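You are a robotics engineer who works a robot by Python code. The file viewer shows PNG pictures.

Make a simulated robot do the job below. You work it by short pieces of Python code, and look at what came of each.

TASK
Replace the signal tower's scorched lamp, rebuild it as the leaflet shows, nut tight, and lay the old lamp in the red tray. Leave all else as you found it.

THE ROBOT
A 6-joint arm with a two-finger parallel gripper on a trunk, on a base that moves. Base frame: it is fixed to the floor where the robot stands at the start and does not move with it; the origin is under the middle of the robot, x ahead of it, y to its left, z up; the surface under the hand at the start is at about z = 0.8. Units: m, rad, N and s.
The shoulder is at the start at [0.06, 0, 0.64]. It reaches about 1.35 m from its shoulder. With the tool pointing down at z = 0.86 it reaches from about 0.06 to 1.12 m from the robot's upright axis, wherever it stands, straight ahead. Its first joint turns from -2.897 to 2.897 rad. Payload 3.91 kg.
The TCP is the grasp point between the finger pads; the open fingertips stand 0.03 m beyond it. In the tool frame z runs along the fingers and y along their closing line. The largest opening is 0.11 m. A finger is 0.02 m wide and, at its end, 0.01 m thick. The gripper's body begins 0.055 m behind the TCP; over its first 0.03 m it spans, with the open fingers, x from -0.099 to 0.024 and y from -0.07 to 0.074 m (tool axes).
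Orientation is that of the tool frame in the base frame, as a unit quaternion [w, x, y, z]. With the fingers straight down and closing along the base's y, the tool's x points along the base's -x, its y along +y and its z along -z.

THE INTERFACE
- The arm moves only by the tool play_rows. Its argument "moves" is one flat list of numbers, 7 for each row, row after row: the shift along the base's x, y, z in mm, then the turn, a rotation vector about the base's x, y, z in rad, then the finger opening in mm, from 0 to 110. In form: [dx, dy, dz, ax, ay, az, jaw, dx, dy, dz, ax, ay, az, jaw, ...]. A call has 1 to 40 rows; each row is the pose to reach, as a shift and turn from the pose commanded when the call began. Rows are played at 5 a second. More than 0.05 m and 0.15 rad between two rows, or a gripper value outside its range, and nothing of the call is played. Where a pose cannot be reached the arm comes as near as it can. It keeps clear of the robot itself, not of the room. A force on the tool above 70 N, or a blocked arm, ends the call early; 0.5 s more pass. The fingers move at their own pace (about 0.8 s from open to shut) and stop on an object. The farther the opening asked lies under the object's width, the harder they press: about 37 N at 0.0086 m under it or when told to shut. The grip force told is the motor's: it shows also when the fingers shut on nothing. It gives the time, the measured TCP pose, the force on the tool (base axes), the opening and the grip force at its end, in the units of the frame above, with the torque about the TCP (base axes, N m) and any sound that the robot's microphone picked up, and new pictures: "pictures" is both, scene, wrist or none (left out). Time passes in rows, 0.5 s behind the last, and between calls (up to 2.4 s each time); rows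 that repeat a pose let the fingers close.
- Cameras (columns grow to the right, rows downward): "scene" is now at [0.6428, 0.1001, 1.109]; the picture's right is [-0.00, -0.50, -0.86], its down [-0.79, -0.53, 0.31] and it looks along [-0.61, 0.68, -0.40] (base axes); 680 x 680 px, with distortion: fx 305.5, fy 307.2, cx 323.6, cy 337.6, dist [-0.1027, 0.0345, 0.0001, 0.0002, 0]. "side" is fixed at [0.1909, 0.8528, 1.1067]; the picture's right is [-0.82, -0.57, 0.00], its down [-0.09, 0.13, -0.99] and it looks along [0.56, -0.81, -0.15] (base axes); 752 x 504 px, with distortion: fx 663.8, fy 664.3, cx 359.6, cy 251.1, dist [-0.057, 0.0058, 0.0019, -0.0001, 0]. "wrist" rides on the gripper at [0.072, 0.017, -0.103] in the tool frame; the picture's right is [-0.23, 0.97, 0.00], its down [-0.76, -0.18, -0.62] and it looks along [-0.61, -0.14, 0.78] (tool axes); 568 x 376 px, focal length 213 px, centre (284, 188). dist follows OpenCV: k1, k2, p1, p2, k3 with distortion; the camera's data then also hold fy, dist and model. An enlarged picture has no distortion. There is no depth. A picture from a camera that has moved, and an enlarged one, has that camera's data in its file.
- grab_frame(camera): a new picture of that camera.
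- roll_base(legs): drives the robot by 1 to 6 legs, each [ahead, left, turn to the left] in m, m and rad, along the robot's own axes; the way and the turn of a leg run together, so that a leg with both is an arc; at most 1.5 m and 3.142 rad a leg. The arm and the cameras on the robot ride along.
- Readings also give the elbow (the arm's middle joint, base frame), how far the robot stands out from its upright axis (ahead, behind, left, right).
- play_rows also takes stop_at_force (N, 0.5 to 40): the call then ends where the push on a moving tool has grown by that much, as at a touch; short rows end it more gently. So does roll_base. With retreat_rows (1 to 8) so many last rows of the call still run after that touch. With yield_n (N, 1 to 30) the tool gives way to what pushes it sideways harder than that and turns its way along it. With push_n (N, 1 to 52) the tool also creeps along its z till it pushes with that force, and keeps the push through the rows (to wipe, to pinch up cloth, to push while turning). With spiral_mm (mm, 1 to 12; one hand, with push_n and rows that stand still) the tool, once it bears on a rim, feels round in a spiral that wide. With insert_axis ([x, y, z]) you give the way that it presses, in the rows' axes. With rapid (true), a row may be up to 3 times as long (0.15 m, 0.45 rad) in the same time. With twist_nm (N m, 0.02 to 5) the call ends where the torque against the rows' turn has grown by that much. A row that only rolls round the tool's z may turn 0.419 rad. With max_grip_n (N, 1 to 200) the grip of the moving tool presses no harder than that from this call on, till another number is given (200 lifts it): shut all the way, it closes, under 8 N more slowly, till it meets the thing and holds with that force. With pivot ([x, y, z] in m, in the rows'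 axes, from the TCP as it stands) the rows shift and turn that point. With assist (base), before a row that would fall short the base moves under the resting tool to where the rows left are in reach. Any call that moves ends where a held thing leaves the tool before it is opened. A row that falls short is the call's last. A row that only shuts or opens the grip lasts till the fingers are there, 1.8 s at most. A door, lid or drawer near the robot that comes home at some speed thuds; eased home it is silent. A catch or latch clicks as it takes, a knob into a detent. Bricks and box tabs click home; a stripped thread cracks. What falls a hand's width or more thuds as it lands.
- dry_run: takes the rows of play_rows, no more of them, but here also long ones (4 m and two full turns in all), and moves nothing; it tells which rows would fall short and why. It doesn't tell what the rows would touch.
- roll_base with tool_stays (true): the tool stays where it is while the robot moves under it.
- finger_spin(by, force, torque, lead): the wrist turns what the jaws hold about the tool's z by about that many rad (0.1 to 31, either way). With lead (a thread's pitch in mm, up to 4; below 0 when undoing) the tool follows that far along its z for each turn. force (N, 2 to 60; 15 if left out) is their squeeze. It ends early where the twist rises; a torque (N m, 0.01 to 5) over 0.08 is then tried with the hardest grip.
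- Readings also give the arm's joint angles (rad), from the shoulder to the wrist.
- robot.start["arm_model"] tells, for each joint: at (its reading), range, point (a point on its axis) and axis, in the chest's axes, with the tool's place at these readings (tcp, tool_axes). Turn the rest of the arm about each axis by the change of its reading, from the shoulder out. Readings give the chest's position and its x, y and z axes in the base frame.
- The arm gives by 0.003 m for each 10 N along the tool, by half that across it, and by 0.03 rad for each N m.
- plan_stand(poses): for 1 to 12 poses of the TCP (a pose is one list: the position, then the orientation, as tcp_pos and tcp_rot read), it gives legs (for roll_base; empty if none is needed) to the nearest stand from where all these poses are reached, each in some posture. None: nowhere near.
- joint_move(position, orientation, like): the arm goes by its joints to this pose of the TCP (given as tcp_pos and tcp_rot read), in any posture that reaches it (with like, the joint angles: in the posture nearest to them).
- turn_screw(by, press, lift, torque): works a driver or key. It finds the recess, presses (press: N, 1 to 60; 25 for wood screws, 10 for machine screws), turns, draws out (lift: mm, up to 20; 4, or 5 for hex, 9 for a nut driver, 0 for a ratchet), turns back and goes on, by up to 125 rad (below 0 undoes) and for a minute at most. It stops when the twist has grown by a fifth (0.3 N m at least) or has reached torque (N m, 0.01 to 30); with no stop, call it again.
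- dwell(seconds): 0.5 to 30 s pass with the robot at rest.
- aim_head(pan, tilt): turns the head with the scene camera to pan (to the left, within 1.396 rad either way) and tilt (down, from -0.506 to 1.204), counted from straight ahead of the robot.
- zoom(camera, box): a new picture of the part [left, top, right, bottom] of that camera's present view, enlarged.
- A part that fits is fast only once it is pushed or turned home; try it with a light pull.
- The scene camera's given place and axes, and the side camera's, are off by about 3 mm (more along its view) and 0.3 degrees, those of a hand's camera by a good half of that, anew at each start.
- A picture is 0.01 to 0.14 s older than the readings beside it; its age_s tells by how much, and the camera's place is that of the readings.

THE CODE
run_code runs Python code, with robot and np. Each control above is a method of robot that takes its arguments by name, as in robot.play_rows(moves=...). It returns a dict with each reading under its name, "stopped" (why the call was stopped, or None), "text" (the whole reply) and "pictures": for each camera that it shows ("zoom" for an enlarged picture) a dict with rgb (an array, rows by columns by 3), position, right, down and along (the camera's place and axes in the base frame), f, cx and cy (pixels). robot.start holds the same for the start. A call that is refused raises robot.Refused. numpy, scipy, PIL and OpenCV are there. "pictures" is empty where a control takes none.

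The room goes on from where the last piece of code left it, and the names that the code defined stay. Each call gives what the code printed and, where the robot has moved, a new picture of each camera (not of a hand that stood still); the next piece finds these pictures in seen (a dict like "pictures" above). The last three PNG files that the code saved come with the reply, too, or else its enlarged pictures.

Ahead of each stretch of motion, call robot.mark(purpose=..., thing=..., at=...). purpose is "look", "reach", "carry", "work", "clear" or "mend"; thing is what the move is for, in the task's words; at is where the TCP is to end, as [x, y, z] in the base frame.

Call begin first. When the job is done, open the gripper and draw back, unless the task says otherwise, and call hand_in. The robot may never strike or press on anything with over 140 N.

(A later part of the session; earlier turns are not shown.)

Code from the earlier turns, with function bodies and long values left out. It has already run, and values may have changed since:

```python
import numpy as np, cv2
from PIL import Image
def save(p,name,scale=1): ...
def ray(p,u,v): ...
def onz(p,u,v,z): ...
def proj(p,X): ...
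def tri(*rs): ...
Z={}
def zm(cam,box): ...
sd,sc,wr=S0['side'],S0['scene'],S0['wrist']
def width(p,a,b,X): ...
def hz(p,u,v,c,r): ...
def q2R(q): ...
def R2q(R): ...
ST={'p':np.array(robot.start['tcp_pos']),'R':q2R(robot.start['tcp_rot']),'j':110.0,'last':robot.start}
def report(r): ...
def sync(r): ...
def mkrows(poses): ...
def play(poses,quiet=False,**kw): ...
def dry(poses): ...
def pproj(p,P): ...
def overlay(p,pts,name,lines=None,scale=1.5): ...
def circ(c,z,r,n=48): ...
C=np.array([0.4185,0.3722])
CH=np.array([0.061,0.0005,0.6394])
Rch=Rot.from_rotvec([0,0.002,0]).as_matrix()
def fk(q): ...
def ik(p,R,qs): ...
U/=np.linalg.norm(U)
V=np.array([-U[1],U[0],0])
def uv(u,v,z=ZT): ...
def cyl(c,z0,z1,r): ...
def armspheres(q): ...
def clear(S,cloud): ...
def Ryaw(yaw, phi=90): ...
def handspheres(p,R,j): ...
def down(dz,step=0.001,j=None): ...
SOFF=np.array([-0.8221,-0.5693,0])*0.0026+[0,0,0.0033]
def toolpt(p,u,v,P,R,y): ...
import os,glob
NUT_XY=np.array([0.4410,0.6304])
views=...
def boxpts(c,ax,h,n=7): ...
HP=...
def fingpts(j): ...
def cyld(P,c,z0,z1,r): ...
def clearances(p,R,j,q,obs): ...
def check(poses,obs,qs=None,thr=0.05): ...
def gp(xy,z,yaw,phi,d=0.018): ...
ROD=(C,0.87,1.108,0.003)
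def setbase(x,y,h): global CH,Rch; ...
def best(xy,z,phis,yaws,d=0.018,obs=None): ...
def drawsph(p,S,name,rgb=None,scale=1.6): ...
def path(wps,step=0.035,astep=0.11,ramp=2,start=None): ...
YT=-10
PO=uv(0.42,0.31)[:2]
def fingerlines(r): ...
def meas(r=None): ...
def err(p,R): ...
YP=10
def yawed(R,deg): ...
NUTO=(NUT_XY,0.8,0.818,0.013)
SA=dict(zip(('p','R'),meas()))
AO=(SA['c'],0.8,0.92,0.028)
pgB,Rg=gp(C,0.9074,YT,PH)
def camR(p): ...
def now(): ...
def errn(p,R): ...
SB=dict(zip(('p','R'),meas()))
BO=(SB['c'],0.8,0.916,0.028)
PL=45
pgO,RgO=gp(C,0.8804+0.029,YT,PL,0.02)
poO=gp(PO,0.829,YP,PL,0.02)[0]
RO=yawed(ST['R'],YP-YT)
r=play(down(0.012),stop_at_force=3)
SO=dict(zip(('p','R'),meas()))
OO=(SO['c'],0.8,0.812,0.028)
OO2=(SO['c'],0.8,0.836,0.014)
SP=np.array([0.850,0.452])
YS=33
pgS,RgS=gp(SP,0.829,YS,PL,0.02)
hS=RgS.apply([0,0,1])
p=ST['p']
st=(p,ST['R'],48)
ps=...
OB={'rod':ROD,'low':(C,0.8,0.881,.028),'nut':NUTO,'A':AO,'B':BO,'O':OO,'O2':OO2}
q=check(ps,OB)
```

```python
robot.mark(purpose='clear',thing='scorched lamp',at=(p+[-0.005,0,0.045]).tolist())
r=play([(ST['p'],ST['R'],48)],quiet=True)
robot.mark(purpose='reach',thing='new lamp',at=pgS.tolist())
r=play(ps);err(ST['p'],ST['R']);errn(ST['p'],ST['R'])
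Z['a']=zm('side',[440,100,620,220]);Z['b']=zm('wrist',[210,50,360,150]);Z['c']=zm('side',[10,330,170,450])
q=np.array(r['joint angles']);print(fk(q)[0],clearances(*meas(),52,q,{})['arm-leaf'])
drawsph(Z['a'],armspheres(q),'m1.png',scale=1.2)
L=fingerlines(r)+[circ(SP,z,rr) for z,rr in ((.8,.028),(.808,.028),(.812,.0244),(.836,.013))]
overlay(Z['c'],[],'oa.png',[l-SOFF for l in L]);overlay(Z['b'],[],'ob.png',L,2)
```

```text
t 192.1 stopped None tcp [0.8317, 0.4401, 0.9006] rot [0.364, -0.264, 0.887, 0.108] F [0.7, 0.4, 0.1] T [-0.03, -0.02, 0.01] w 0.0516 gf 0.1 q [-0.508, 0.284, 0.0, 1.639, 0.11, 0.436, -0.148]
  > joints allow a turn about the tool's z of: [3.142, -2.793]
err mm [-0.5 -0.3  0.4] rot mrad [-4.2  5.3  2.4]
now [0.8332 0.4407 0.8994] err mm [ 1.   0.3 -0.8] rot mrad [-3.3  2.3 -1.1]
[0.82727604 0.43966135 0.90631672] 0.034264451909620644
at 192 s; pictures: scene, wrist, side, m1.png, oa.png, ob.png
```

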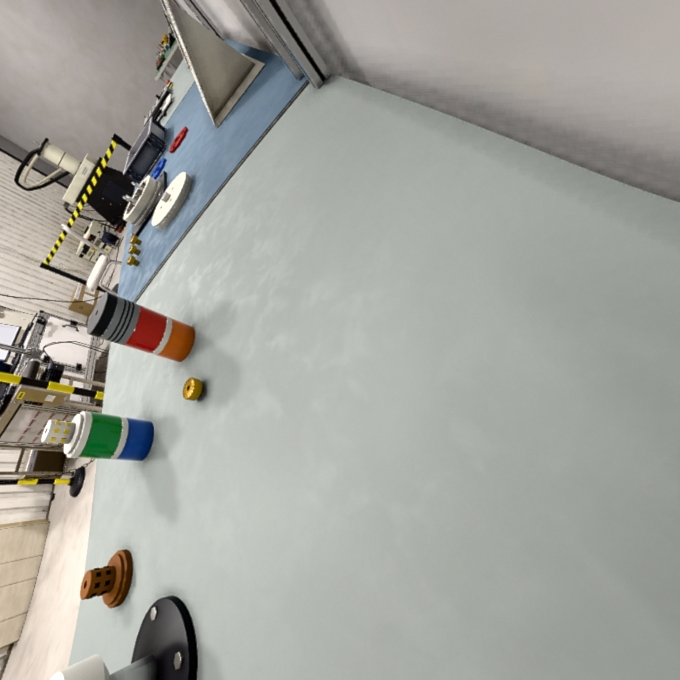

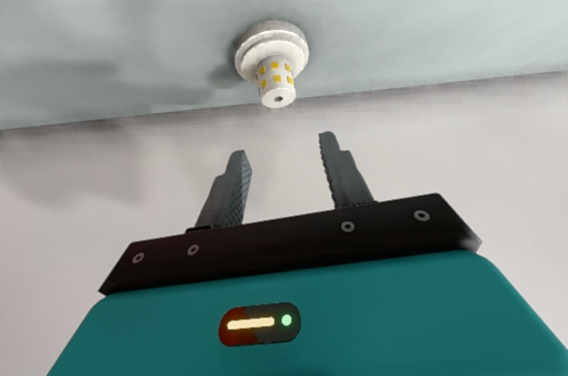

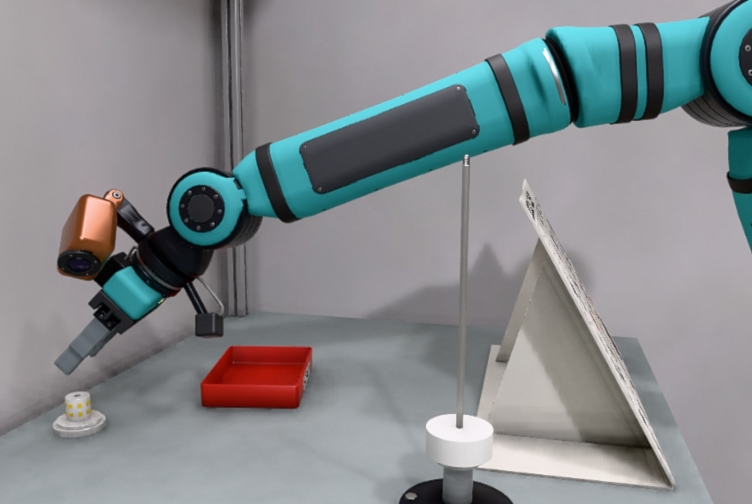

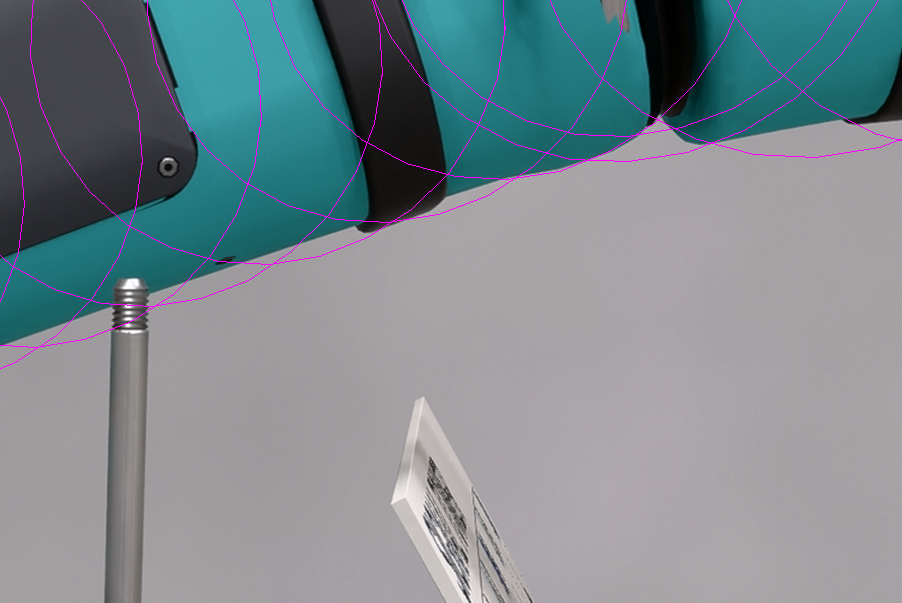

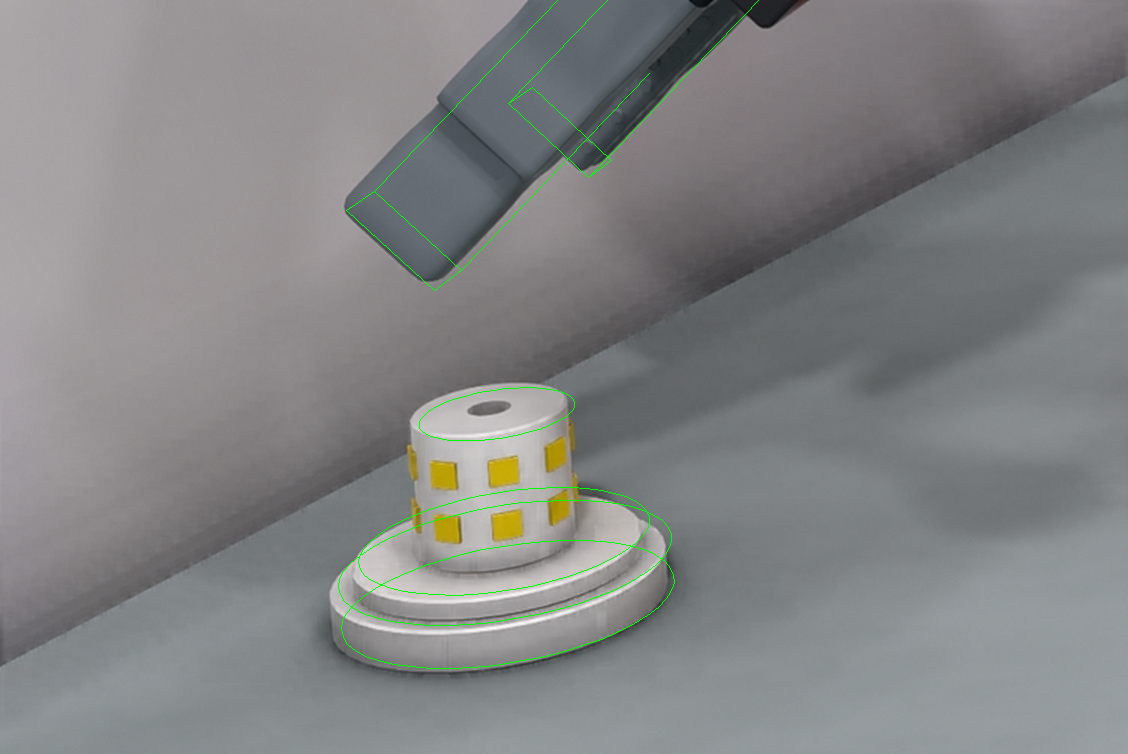

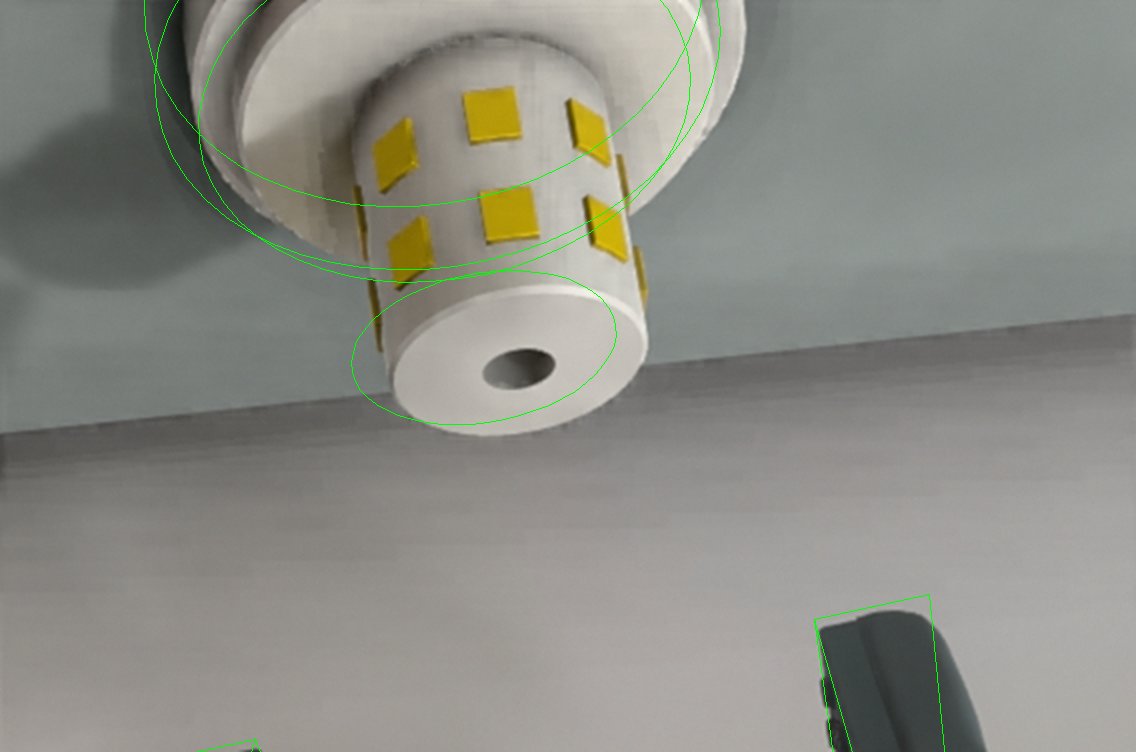

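```python
o,d=ray(Z['c'],489/1.5,408/1.5);X,e=tri(ray(Z['b'],259.5,184.5),(o+SOFF+[-.0005,-.0004,-.0005],d));print(X,e,onz(Z['b'],259.5,184.5,0.837))
SP=X[:2];pgS,RgS=gp(SP,0.8295,YS,PL,0.0195)
r=play(path([(pgS+[0,0,0.02]-hS*0.003,RgS,48),(pgS,RgS,42)],step=0.014,ramp=2));err(pgS,RgS);errn(pgS,RgS)
Z['a']=zm('side',[440,100,620,220]);Z['c']=zm('side',[10,330,170,450]);Z['b']=zm('wrist',[220,90,360,183])
```

```text
[0.8477809  0.45432631 0.83822725] [np.float64(0.000429695307573512), np.float64(0.000429695307573369)] [0.85044232 0.45567131 0.837     ]
t 193.9 stopped None tcp [0.8364, 0.4461, 0.8437] rot [0.367, -0.263, 0.886, 0.109] F [-0.4, 0.4, 0.3] T [0.04, 0.01, 0.0] w 0.0419 gf 0.1 q [-0.511, 0.323, 0.0, 1.695, 0.136, 0.337, -0.175]
  > joints allow a turn about the tool's z of: [3.142, -2.793]
err mm [ 0.2 -0.7  0.4] rot mrad [0.1 0.  1.2]
now [0.836  0.4462 0.8439] err mm [-0.2 -0.6  0.6] rot mrad [ 2.6 -2.7 -1. ]
at 194 s; pictures: scene, wrist, side, 160_zoom.png, 161_zoom.png, 162_zoom.png
```

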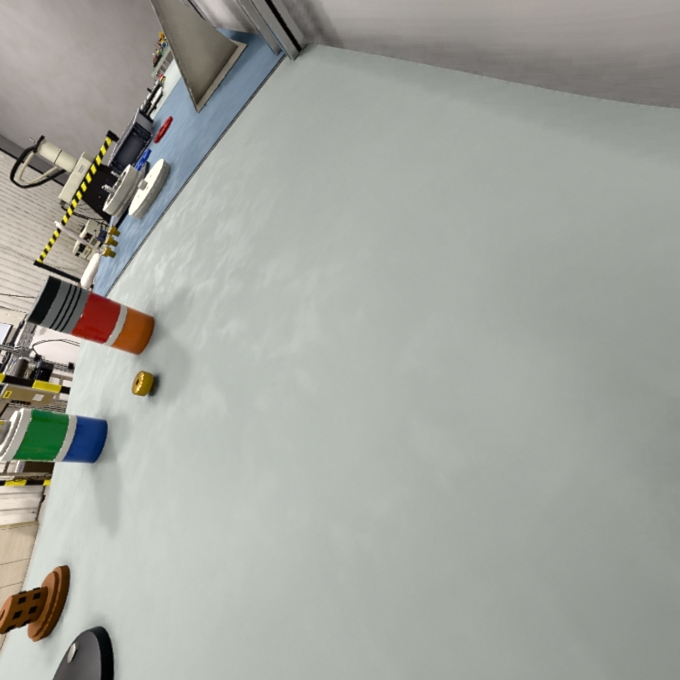

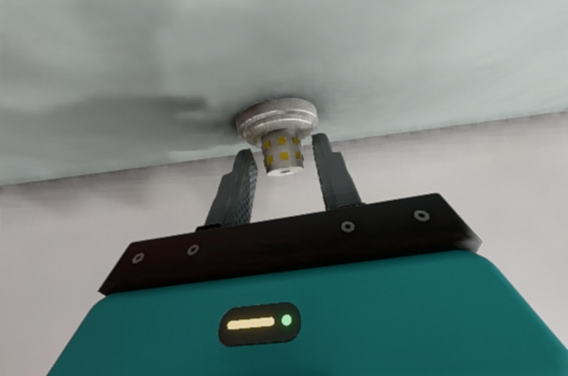

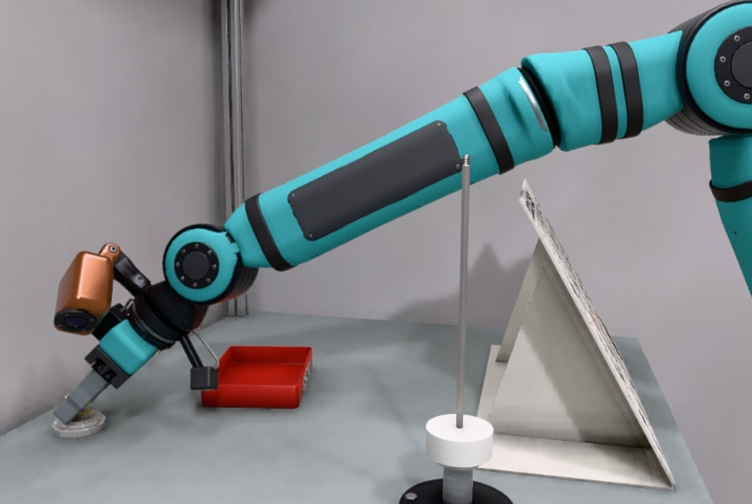

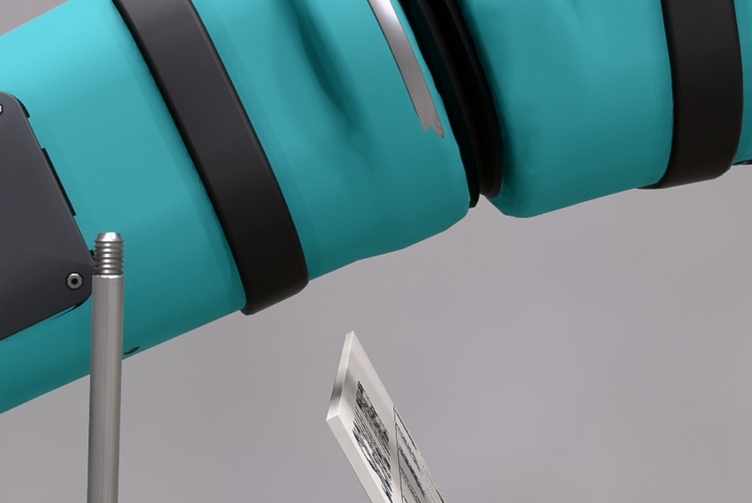

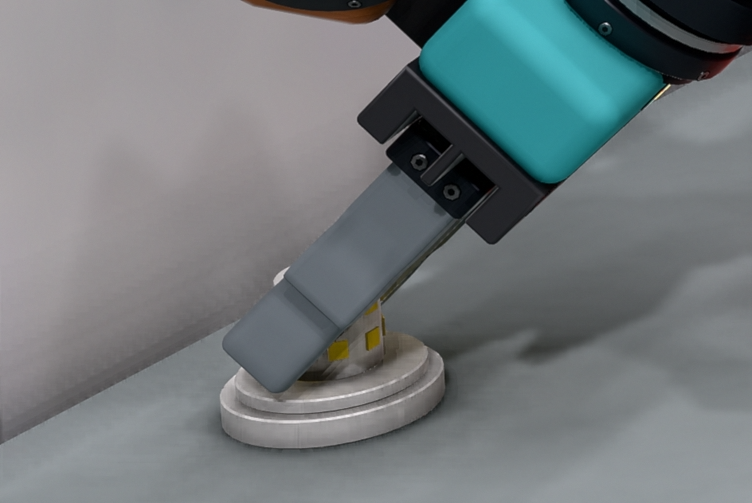

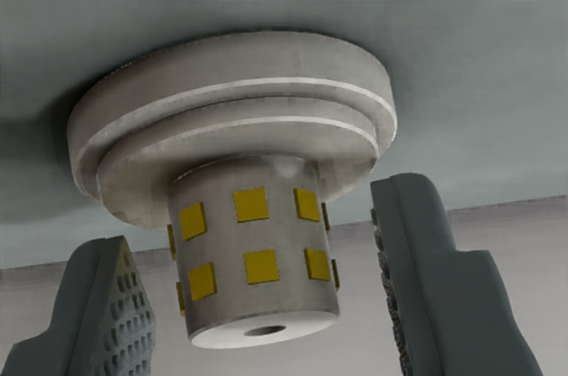

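```python
top=np.array([0.4046,0.3742,1.1567])
robot.mark(purpose='carry',thing='new lamp',at=pgO.tolist())
r=play([(ST['p'],ST['R'],0)],max_grip_n=25)
Z['N_w0']=zm('wrist',[220,90,360,183])
p=ST['p']
ps=path([(p+[-0.003,-0.002,0.05],None,0),([0.77,0.43,1.03],Ryaw(29,45),0),([0.62,0.42,1.17],Ryaw(15,45),0),([0.47,0.39,1.195],Ryaw(-4,45),0),(top+[0.003,0.001,0.02],RgO,0),(top,RgO,0)],step=0.036,ramp=3)
check(ps,OB)
r=play(ps);err(top,RgO);errn(top,RgO)
Z['a']=zm('side',[405,100,530,184]);Z['b']=zm('wrist',[220,90,360,183])
```

```text
t 195.1 stopped None tcp [0.8363, 0.4459, 0.8438] rot [0.365, -0.263, 0.887, 0.107] F [0.2, 0.1, -0.6] T [0.01, -0.02, -0.01] w 0.0244 gf 21.6 q [-0.511, 0.325, 0.0, 1.691, 0.133, 0.344, -0.171]
  > mean force: [-0.13, -0.01, 0.25]
  > joints allow a turn about the tool's z of: [3.142, -2.793]
rows 22 ikerr 0.0000 {'arm-leaf': (0.015, 0), 'fing-table': (0.024, 0), 'wall': (0.047, 0), 'fing-rod': (0.02, 21)} qend [-1.1  -0.24  0.    1.76 -0.76  1.4   1.32] min|q5| 0.35 max dq 0.12
t 197.7 stopped stopped in row 11: the held thing left the tool; the commanded pose is now the measured one tcp [0.7369, 0.4268, 1.0764] rot [0.372, -0.201, 0.903, 0.082] F [1.5, 0.5, -1.3] T [0.0, -0.01, -0.01] w 0.0 gf 0.0 q [-0.593, 0.094, 0.0, 1.559, -0.175, 0.719, 0.243]
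  > joints allow a turn about the tool's z of: [2.793, -3.142]
  > heard: thud
  > stopped in row 11: the held thing left the tool; the commanded pose is now the measured one
err mm [332.3  52.6 -80.3] rot mrad [ -2.   4. 612.]
now [0.7359 0.4276 1.0762] err mm [331.3  53.4 -80.5] rot mrad [ -3.5   2.6 610.4]
at 198 s; pictures: scene, wrist, side, 165_zoom.png, 168_zoom.png, 169_zoom.png
```

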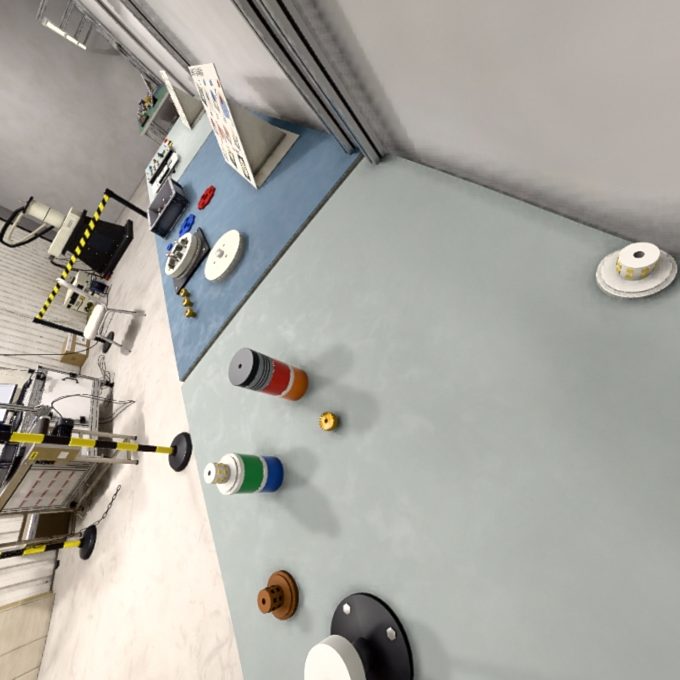

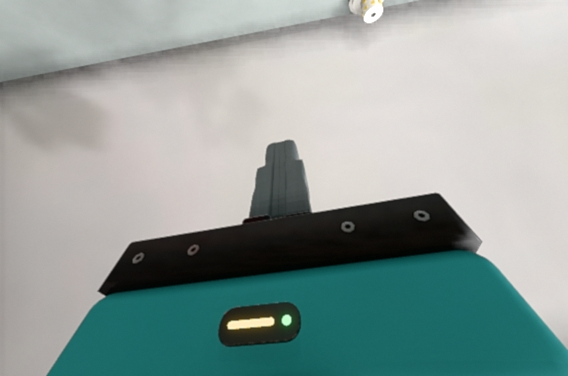

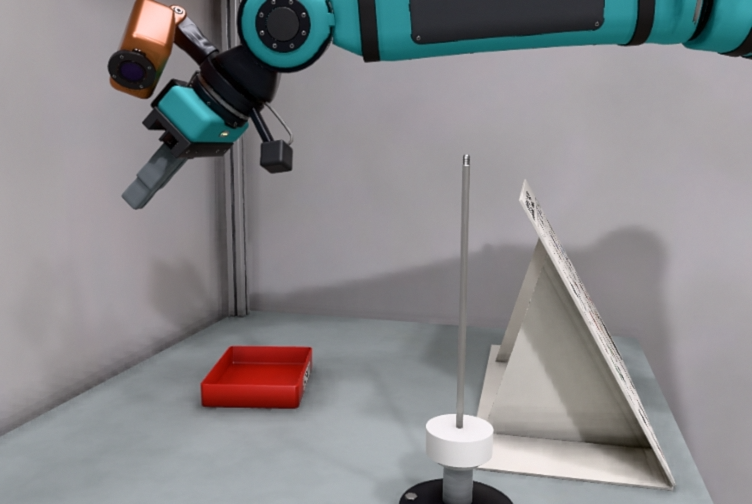

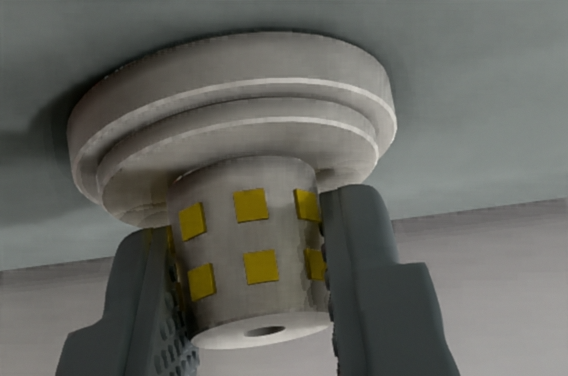

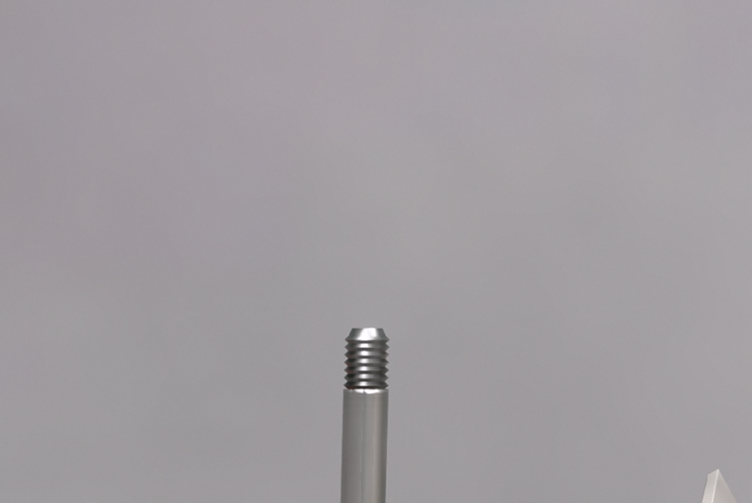

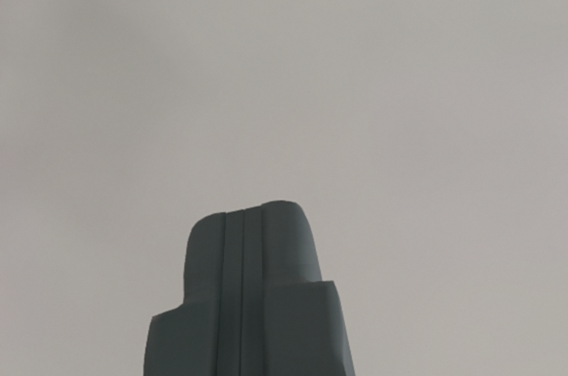

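```python
Z['f_c']=zm('scene',[575,215,680,320]);Z['f_w']=zm('wrist',[320,0,415,63])
print(onz(seen['scene'],639,254,0.836),onz(seen['wrist'],373,14,0.836))
```

```text
[0.82830436 0.63087086 0.836     ] [0.82939787 0.62821563 0.836     ]
at 198 s; pictures: 171_zoom.png, 172_zoom.png
```

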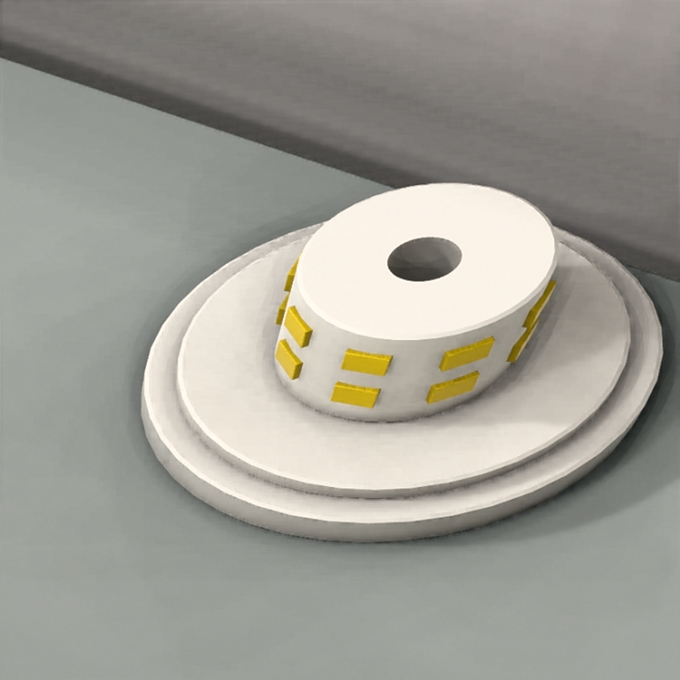

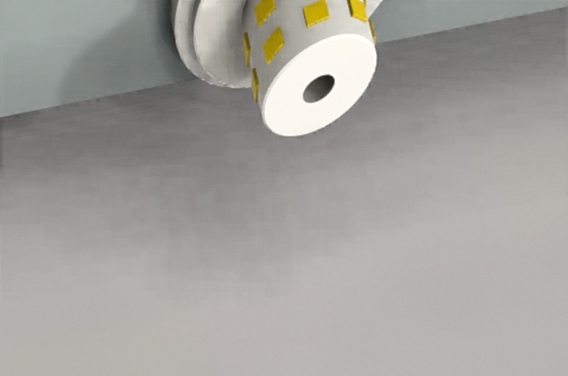

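```python
S4=dict(seen)
for z in (0.836,0.838):
    print(z,onz(Z['f_c'],425,259,z),onz(Z['f_w'],319,89,z))
print(tri(ray(Z['f_c'],425,259),ray(Z['f_w'],319,89)))
for p_,pts in ((Z['f_c'],[(0,58),(390,187),(678,281)]),(Z['f_w'],[(0,117),(190,80),(400,38),(567,7)]),(S4['scene'],[(385,156),(500,195)]),(S4['wrist'],[(0,81),(200,42)])):
    for a in pts:
        X=onz(p_,*a,0.8);print(a,X.round(3),'u %.4f v %.3f'%(X@U,X@V))
X=onz(Z['f_c'],425,259,0.837);print('lamp u,v',X@U,X@V)
im=np.array(Image.open('pics/'+sorted(f for f in os.listdir('pics') if f.endswith('side.png'))[-1]).convert('RGB'))
print([f for f in sorted(os.listdir('pics')) if f.endswith('side.png')])
```

```text
0.836 [0.8280172  0.63040835 0.836     ] [0.83057095 0.62978366 0.836     ]
0.838 [0.8271481  0.62954345 0.838     ] [0.82893502 0.6279714  0.838     ]
(array([0.82827312, 0.62900242, 0.83760644]), [np.float64(0.0011864417363389086), np.float64(0.0011864417363388001)])
(0, 58) [0.827 0.721 0.8  ] u 1.0188 v 0.407
(390, 187) [0.848 0.66  0.8  ] u 1.0186 v 0.343
(678, 281) [0.861 0.625 0.8  ] u 1.0187 v 0.306
(0, 117) [0.879 0.574 0.8  ] u 1.0194 v 0.252
(190, 80) [0.862 0.623 0.8  ] u 1.0197 v 0.303
(400, 38) [0.844 0.675 0.8  ] u 1.0196 v 0.359
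(567, 7) [0.83  0.717 0.8  ] u 1.0203 v 0.403
(385, 156) [0.698 1.074 0.8  ] u 1.0128 v 0.783
(500, 195) [0.791 0.817 0.8  ] u 1.0166 v 0.511
(0, 81) [1.055 0.057 0.8  ] u 1.0151 v -0.295
(200, 42) [0.942 0.387 0.8  ] u 1.0167 v 0.055
lamp u,v 0.9891122653284227 0.32158918400106057
['000_side.png', '001_side.png', '017_side.png', '037_side.png', '041_side.png', '046_side.png', '053_side.png', '057_side.png', '062_side.png', '065_side.png', '067_side.png', '070_side.png', '074_side.png', '078_side.png', '083_side.png', '088_side.png', '092_side.png', '095_side.png', '098_side.png', '103_side.png', '111_side.png', '117_side.png', '122_side.png', '129_side.png', '134_side.png', '143_side.png', '148_side.png', '150_side.png', '157_side.png', '163_side.png', '170_side.png']
at 198 s; pictures: none, as the robot has not moved
```

```python
views+=[('074',[0.3792,0.377,1.0231],[0.461,0.076,0.883,-0.04]),('078',[0.4052,0.3745,1.0047],[0.459,0.08,0.884,-0.044]),('103',[0.4058,0.376,0.918],[0.461,0.08,0.883,-0.04]),
('129',[0.3834,0.3762,0.9452],[0.38,0.079,0.921,-0.033]),('134',[0.4051,0.374,0.9235],[0.382,0.079,0.92,-0.031]),('157',[0.8325,0.4404,0.90],[0.364,-0.264,0.887,0.108]),('163',[0.8362,0.4461,0.8438],[0.367,-0.263,0.886,0.109]),('170',[0.7364,0.4272,1.0763],[0.372,-0.201,0.903,0.082]),('148',[0.2807,0.4295,0.8432],[0.382,-0.08,0.92,0.034])]
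g=np.stack(np.meshgrid(np.arange(-.15,-.04,.002),np.arange(-.06,.11,.002),np.arange(-.17,-.03,.002),indexing='ij'),-1).reshape(-1,3)
keep=np.ones(len(g),bool)
for n,P,q in views:
    im=np.array(Image.open(f'pics/{n}_side.png').convert('RGB'));hsv=cv2.cvtColor(im,cv2.COLOR_RGB2HSV)
    bg=((hsv[...,1]<40)&(hsv[...,2]>80)).astype(np.uint8)
    bg=cv2.morphologyEx(bg,cv2.MORPH_OPEN,np.ones((13,13)));bg=cv2.erode(bg,np.ones((3,3)))>0
    gi=np.where(keep)[0]
    px=proj(sd,np.array(P)+q2R(q).apply(g[gi])-SOFF).round().astype(int)
    ins=(px[:,0]>=0)&(px[:,0]<752)&(px[:,1]>=0)&(px[:,1]<504)
    keep[gi[ins][bg[px[ins,1],px[ins,0]]]]=False
G=g[keep];print(len(G),G.min(0),G.max(0))
from scipy.spatial import ConvexHull
for phi in (35,40,45):
    print(phi,[(yaw,round(float(((Ryaw(yaw,phi).apply(G-[0,0,.019]))@U).max()),3)) for yaw in (-10,0,10,19,30,40,50)])
    print('   model',[(yaw,round(float(((Ryaw(yaw,phi).apply(np.vstack([HP[500:],fingpts(40)])-[0,0,.019]))@U).max()),3)) for yaw in (-10,0,10,19,30,40,50)])
NL=np.array([0.8283,0.6293])
for vb in (0,0.15,0.25,0.35,0.45,0.55):
    b=uv(-0.008,vb);setbase(b[0],b[1],0.0)
    out=[]
    for phi in (35,45):
      for yaw in (10,19,30,40):
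        p,R=gp(NL,0.829,yaw,phi,.019);dd=p-CH;q,e=ik(p,R,[-np.arctan2(dd[1],dd[0]),.3,0,1.6,0,.6,0]);o=clearances(p,R,40,q,{'rod':ROD,'A':AO,'B':BO})
        out.append((phi,yaw,round(float(o['arm-leaf']),3),round(float(o['arm-rod']),3),round(float(q[5]),2)))
    print(vb,out)
setbase(-0.0036,-0.0027,0.001)
```

```text
50689 [-0.102 -0.06  -0.148] [-0.042  0.108 -0.048]
35 [(-10, 0.005), (0, -0.007), (10, -0.017), (19, -0.022), (30, -0.013), (40, -0.002), (50, 0.01)]
   model [(-10, 0.028), (0, 0.024), (10, 0.019), (19, 0.015), (30, 0.02), (40, 0.024), (50, 0.028)]
40 [(-10, 0.013), (0, 0.002), (10, -0.008), (19, -0.011), (30, -0.005), (40, 0.006), (50, 0.016)]
   model [(-10, 0.028), (0, 0.024), (10, 0.019), (19, 0.015), (30, 0.02), (40, 0.025), (50, 0.028)]
45 [(-10, 0.021), (0, 0.01), (10, 0.003), (19, 0.001), (30, 0.005), (40, 0.014), (50, 0.023)]
   model [(-10, 0.028), (0, 0.024), (10, 0.019), (19, 0.015), (30, 0.02), (40, 0.025), (50, 0.028)]
0 [(35, 10, 0.017, -0.044, 0.56), (35, 19, 0.009, -0.029, 0.41), (35, 30, -0.001, -0.008, 0.24), (35, 40, -0.008, 0.012, 0.16), (45, 10, 0.011, -0.038, 0.66), (45, 19, 0.008, -0.023, 0.54), (45, 30, 0.002, -0.006, 0.44), (45, 40, -0.004, 0.011, 0.41)]
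0.15 [(35, 10, 0.086, 0.002, 0.4), (35, 19, 0.073, -0.013, 0.25), (35, 30, 0.058, -0.03, 0.13), (35, 40, 0.043, -0.035, 0.21), (45, 10, 0.081, -0.003, 0.52), (45, 19, 0.073, -0.011, 0.42), (45, 30, 0.06, -0.024, 0.37), (45, 40, 0.048, -0.027, 0.41)]
0.25 [(35, 10, 0.131, 0.041, 0.3), (35, 19, 0.118, 0.026, 0.16), (35, 30, 0.1, 0.004, 0.15), (35, 40, 0.084, -0.014, 0.31), (45, 10, 0.129, 0.037, 0.44), (45, 19, 0.118, 0.026, 0.37), (45, 30, 0.103, 0.009, 0.37), (45, 40, 0.09, -0.005, 0.45)]
0.35 [(35, 10, 0.177, 0.081, 0.19), (35, 19, 0.161, 0.063, 0.11), (35, 30, 0.141, 0.041, 0.24), (35, 40, 0.124, 0.023, 0.41), (45, 10, 0.175, 0.078, 0.39), (45, 19, 0.163, 0.065, 0.35), (45, 30, 0.147, 0.047, 0.41), (45, 40, 0.133, 0.032, 0.51)]
0.45 [(35, 10, 0.218, 0.118, 0.13), (35, 19, 0.202, 0.1, 0.17), (35, 30, 0.181, 0.078, 0.34), (35, 40, 0.164, 0.059, 0.52), (45, 10, 0.218, 0.117, 0.36), (45, 19, 0.204, 0.102, 0.38), (45, 30, 0.187, 0.083, 0.47), (45, 40, 0.172, 0.068, 0.6)]
0.55 [(35, 10, 0.255, 0.152, 0.14), (35, 19, 0.236, 0.132, 0.26), (35, 30, 0.215, 0.11, 0.45), (35, 40, 0.197, 0.092, 0.63), (45, 10, 0.258, 0.153, 0.38), (45, 19, 0.242, 0.137, 0.43), (45, 30, 0.224, 0.118, 0.55), (45, 40, 0.209, 0.103, 0.69)]
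at 198 s; pictures: none, as the robot has not moved
```

```python
TRc=uv(0.803,-0.036)[:2];print(TRc)
FULL=(C,.8,1.114,.028)
def ev(p,R,j,obs,seed5=0.6):
    dd=p-R.apply([0,0,.205])-CH;az=np.arctan2(dd[1],dd[0])-np.arctan2(Rch[1,0],Rch[0,0])
    q,e=ik(p,R,[-az,0,0,1.8,0,seed5,0]);o=clearances(p,R,j,q,obs)
    return round(float(min(v for k,v in o.items() if k.startswith('arm'))),3),round(e,3),round(float(q[3]),2),round(float(q[5]),2)
for ub,vb in [(-0.01,0.3),(-0.01,0.35),(-0.06,0.3),(-0.06,0.35),(-0.06,0.42),(-0.12,0.35),(-0.12,0.45)]:
    b=uv(ub,vb);setbase(b[0],b[1],0.0)
    print(ub,vb,'lamp',ev(*gp(NL,.829,19,45,.019),40,{'rod':ROD}),'towlo',ev(pgO,RgO,30,{'rod':ROD}),'towB',ev(pgB,Rg,60,{'rod':ROD}),'B',ev(SB['p'],SB['R'],60,{'rod':ROD}),'A',ev(SA['p'],SA['R'],60,{'rod':ROD}),
      '\n     nut',ev(np.r_[NUT_XY,.832],Ryaw(20),40,{'t':FULL}),'O',ev(np.r_[SO['c'],.846],Ryaw(20),40,{'t':FULL}),'tray',[ev(np.r_[uv(.803,v)[:2],.85],Ryaw(20),40,{'t':FULL})[0] for v in (-0.075,-0.036,0.0)])
setbase(-0.0036,-0.0027,0.001)
print('orig',[ev(np.r_[uv(.803,v)[:2],.85],Ryaw(20),40,{'t':FULL})[0] for v in (-0.075,-0.036,0.0)])
print('stanchion',onz(S4['scene'],180,452,0),onz(S4['scene'],88,543,0),'table corner',onz(S4['scene'],183,381,0.8)@np.c_[U,V],onz(S4['scene'],242,678,0.8)@np.c_[U,V])
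```

```text
[0.76989814 0.23100184]
-0.01 0.3 lamp (0.046, np.float64(0.0), 1.62, 0.36) towlo (0.067, np.float64(0.0), 2.32, 0.64) towB (0.082, np.float64(0.0), 2.4, 0.56) B (0.268, np.float64(0.0), 2.5, 0.7) A (0.251, np.float64(0.0), 2.27, 0.68) 
     nut (0.123, np.float64(0.0), 1.95, 1.13) O (0.06, np.float64(0.0), 2.3, 1.18) tray [0.022, 0.028, 0.032]
-0.01 0.35 lamp (0.065, np.float64(0.0), 1.62, 0.36) towlo (0.067, np.float64(0.0), 2.32, 0.56) towB (0.082, np.float64(0.0), 2.4, 0.43) B (0.269, np.float64(0.0), 2.54, 0.6) A (0.281, np.float64(0.0), 2.32, 0.61) 
     nut (0.136, np.float64(0.0), 1.97, 1.13) O (0.06, np.float64(0.0), 2.3, 1.18) tray [0.015, 0.021, 0.017]
-0.06 0.3 lamp (0.044, np.float64(0.0), 1.49, 0.4) towlo (0.067, np.float64(0.0), 2.26, 0.62) towB (0.082, np.float64(0.0), 2.34, 0.53) B (0.269, np.float64(0.0), 2.44, 0.63) A (0.29, np.float64(0.0), 2.2, 0.63) 
     nut (0.127, np.float64(0.0), 1.86, 1.15) O (0.06, np.float64(0.0), 2.23, 1.16) tray [0.005, 0.012, 0.016]
-0.06 0.35 lamp (0.063, np.float64(0.0), 1.49, 0.4) towlo (0.067, np.float64(0.0), 2.26, 0.54) towB (0.082, np.float64(0.0), 2.33, 0.42) B (0.269, np.float64(0.0), 2.48, 0.53) A (0.317, np.float64(0.0), 2.25, 0.56) 
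     nut (0.139, np.float64(0.0), 1.88, 1.14) O (0.06, np.float64(0.0), 2.23, 1.16) tray [-0.004, 0.004, 0.011]
-0.06 0.42 lamp (0.088, np.float64(0.0), 1.48, 0.41) towlo (0.067, np.float64(0.0), 2.24, 0.46) towB (0.082, np.float64(0.0), 2.32, 0.28) B (0.269, np.float64(0.0), 2.52, 0.37) A (0.318, np.float64(0.0), 2.3, 0.46) 
     nut (0.154, np.float64(0.0), 1.9, 1.14) O (0.06, np.float64(0.0), 2.21, 1.16) tray [-0.02, -0.006, -0.012]
-0.12 0.35 lamp (0.062, np.float64(0.0), 1.32, 0.47) towlo (0.067, np.float64(0.0), 2.17, 0.53) towB (0.082, np.float64(0.0), 2.25, 0.42) B (0.269, np.float64(0.0), 2.4, 0.47) A (0.318, np.float64(0.0), 2.15, 0.52) 
     nut (0.141, np.float64(0.0), 1.76, 1.17) O (0.06, np.float64(0.0), 2.14, 1.15) tray [-0.031, -0.021, -0.014]
-0.12 0.45 lamp (0.097, np.float64(0.0), 1.3, 0.48) towlo (0.067, np.float64(0.0), 2.14, 0.43) towB (0.082, np.float64(0.0), 2.22, 0.25) B (0.269, np.float64(0.0), 2.44, 0.27) A (0.318, np.float64(0.0), 2.22, 0.38) 
     nut (0.16, np.float64(0.0), 1.78, 1.16) O (0.06, np.float64(0.0), 2.11, 1.15) tray [-0.04, -0.031, -0.014]
orig [0.039, 0.039, 0.039]
stanchion [-1.43680274  1.2106115   0.        ] [-3.02886129  0.84166851  0.        ] table corner [0.30436447 0.84789466] [0.29531375 0.25848501]
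at 198 s; pictures: none, as the robot has not moved
```

```python
q=np.array(ST['last']['joint angles']);pm,Rm=meas();mn={}
for s in np.linspace(0,1,15):
    d=np.array([-0.1035,0.2725,0])*s;setbase(-0.0036+d[0],-0.0027+d[1],0.001)
    for k,v in clearances(pm+d,Rm,0,q,{'rod':ROD,'A':AO,'B':BO}).items(): mn[k]=min(mn.get(k,9),round(float(v),3))
print(mn)
assert min(mn.values())>0.04
pgN,RgN=gp(NL,0.8295,19,45,0.0185)
robot.mark(purpose='mend',thing='new lamp',at=pgN.tolist())
r=robot.roll_base(legs=[[-0.1035,0.2725,0.0]]);report(r);sync(r);ST['j']=0
print(r['robot x, y, heading'],r['chest position'])
setbase(*r['robot x, y, heading']);print(fk(np.array(r['joint angles']))[0])
```

```text
{'arm-leaf': 0.118, 'hand-leaf': 0.209, 'hand-table': 0.284, 'fing-table': 0.248, 'wall': 0.147, 'arm-rod': 0.087, 'hand-rod': 0.159, 'fing-rod': 0.265, 'arm-A': 0.253, 'hand-A': 0.19, 'fing-A': 0.252, 'arm-B': 0.282, 'hand-B': 0.238, 'fing-B': 0.331}
t 199.8 stopped None tcp [0.6308, 0.6987, 1.0787] rot [0.372, -0.201, 0.902, 0.082] F [-0.6, -0.1, 0.5] T [0.01, 0.0, -0.03] w 0.0 gf 0.0 q [-0.592, 0.093, 0.0, 1.56, -0.171, 0.716, 0.237]
[-0.1044, 0.2742, -0.002] [-0.041, 0.2763, 0.6403]
[0.63050456 0.69930741 1.08264277]
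at 200 s; pictures: scene, wrist, side
```

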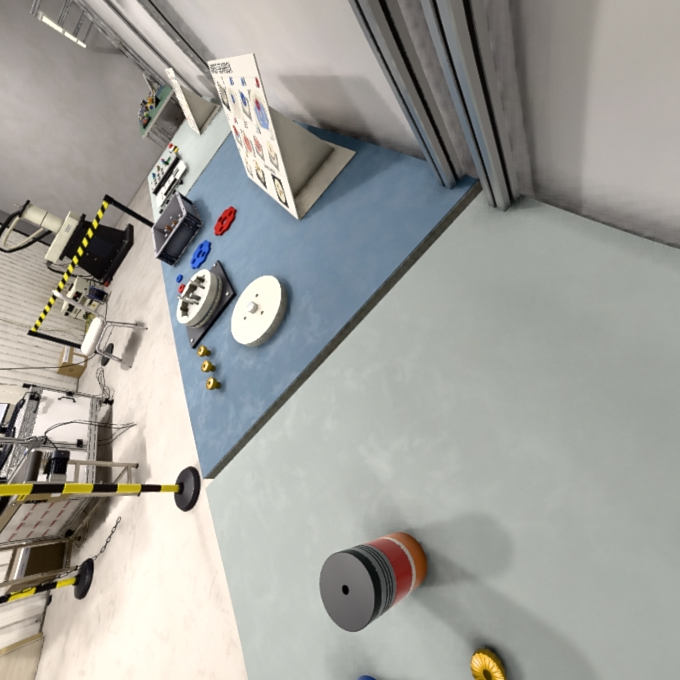

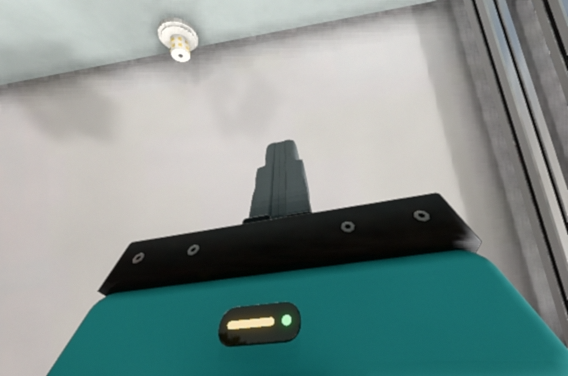

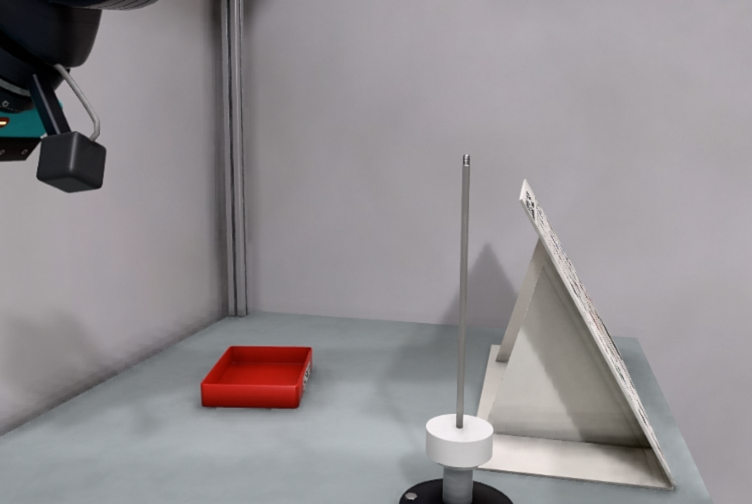

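```python
Z['g1']=zm('scene',[300,530,415,645]);Z['g2']=zm('wrist',[135,10,230,73])
print('A cap',onz(seen['scene'],345.5,590,0.9195),'before',onz(S4['scene'],241,368,0.9195),SA['c'])
print('nut',onz(seen['scene'],485,666,0.818),NUT_XY)
print('lamp',onz(seen['wrist'],181,55,0.837),NL)
```

```text
A cap [0.38580582 0.71564424 0.9195    ] before [0.38268653 0.71404824 0.9195    ] [0.38535193 0.7191624 ]
nut [0.44256053 0.63450825 0.818     ] [0.441  0.6304]
lamp [0.82904361 0.63027686 0.837     ] [0.8283 0.6293]
at 200 s; pictures: 175_zoom.png, 176_zoom.png
```

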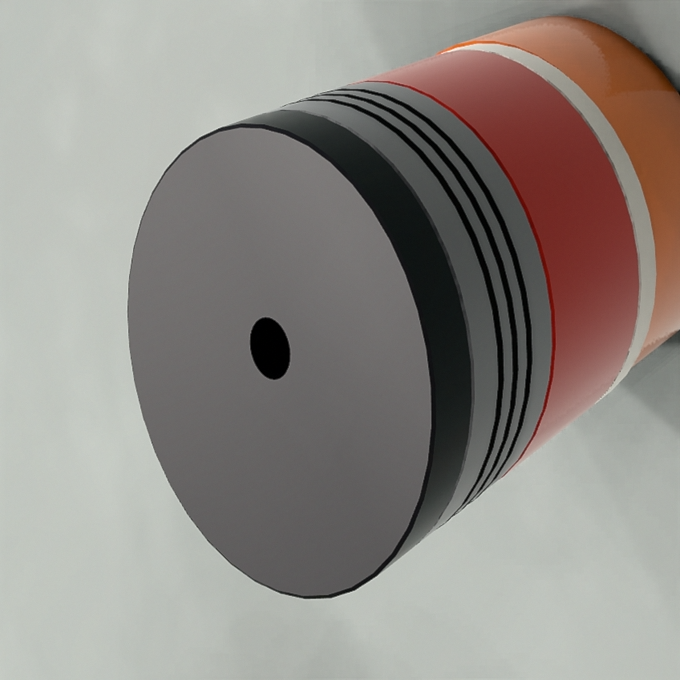

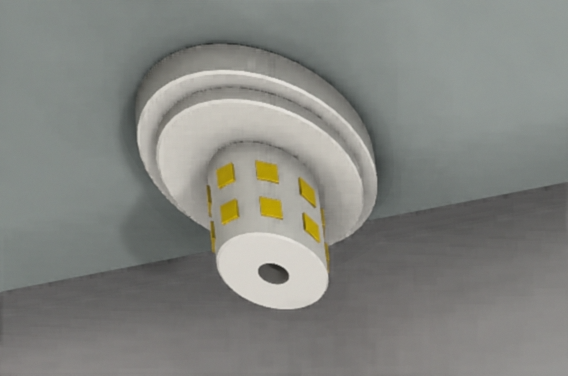

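```python
print(tri(ray(Z['g2'],273.5,273),ray(Z['f_w'],319,89),ray(Z['f_c'],425,259)))
NL=np.array([0.8287,0.6297]);pgN,RgN=gp(NL,0.8295,19,45,0.0185);hN=RgN.apply([0,0,1])
ps=path([(pgN-hN*0.11+[0,0.01,0.02],Ryaw(20,45),46),(pgN-hN*0.03+[0,0,0.005],RgN,46)],step=0.036)
check(ps,OB);dry(ps)
r=play(ps);err(ST['p'],ST['R']);errn(ST['p'],ST['R'])
Z['b']=zm('wrist',[215,70,365,170])
L=fingerlines(r)+[circ(NL,z,rr) for z,rr in ((.8,.028),(.808,.028),(.812,.0244),(.836,.013))]
overlay(Z['b'],[],'ob.png',L,2)
```

```text
(array([0.82864626, 0.62935015, 0.83767258]), [np.float64(0.0008336816113961496), np.float64(0.001170412347078459), np.float64(0.0013442562134895117)])
rows 11 ikerr 0.0000 {'fing-table': (0.041, 10), 'wall': (0.029, 10), 'arm-rod': (0.046, 10)} qend [-0.4   0.33  0.    1.64 -0.12  0.39  0.16] min|q5| 0.39 max dq 0.04
every row is in reach
t 202.6 stopped None tcp [0.7961, 0.6196, 0.8707] rot [0.38, -0.153, 0.91, 0.061] F [0.1, -0.1, 0.8] T [-0.01, -0.01, 0.02] w 0.0461 gf 0.1 q [-0.405, 0.328, 0.0, 1.637, -0.147, 0.387, 0.183]
  > joints allow a turn about the tool's z of: [2.793, -3.142]
err mm [-0.2  1.1  1.9] rot mrad [-3.4 -6.3 -0.6]
now [0.7963 0.6207 0.8691] err mm [-0.   2.1  0.3] rot mrad [-3.7 -7.9  0.1]
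at 203 s; pictures: scene, wrist, side, ob.png
```

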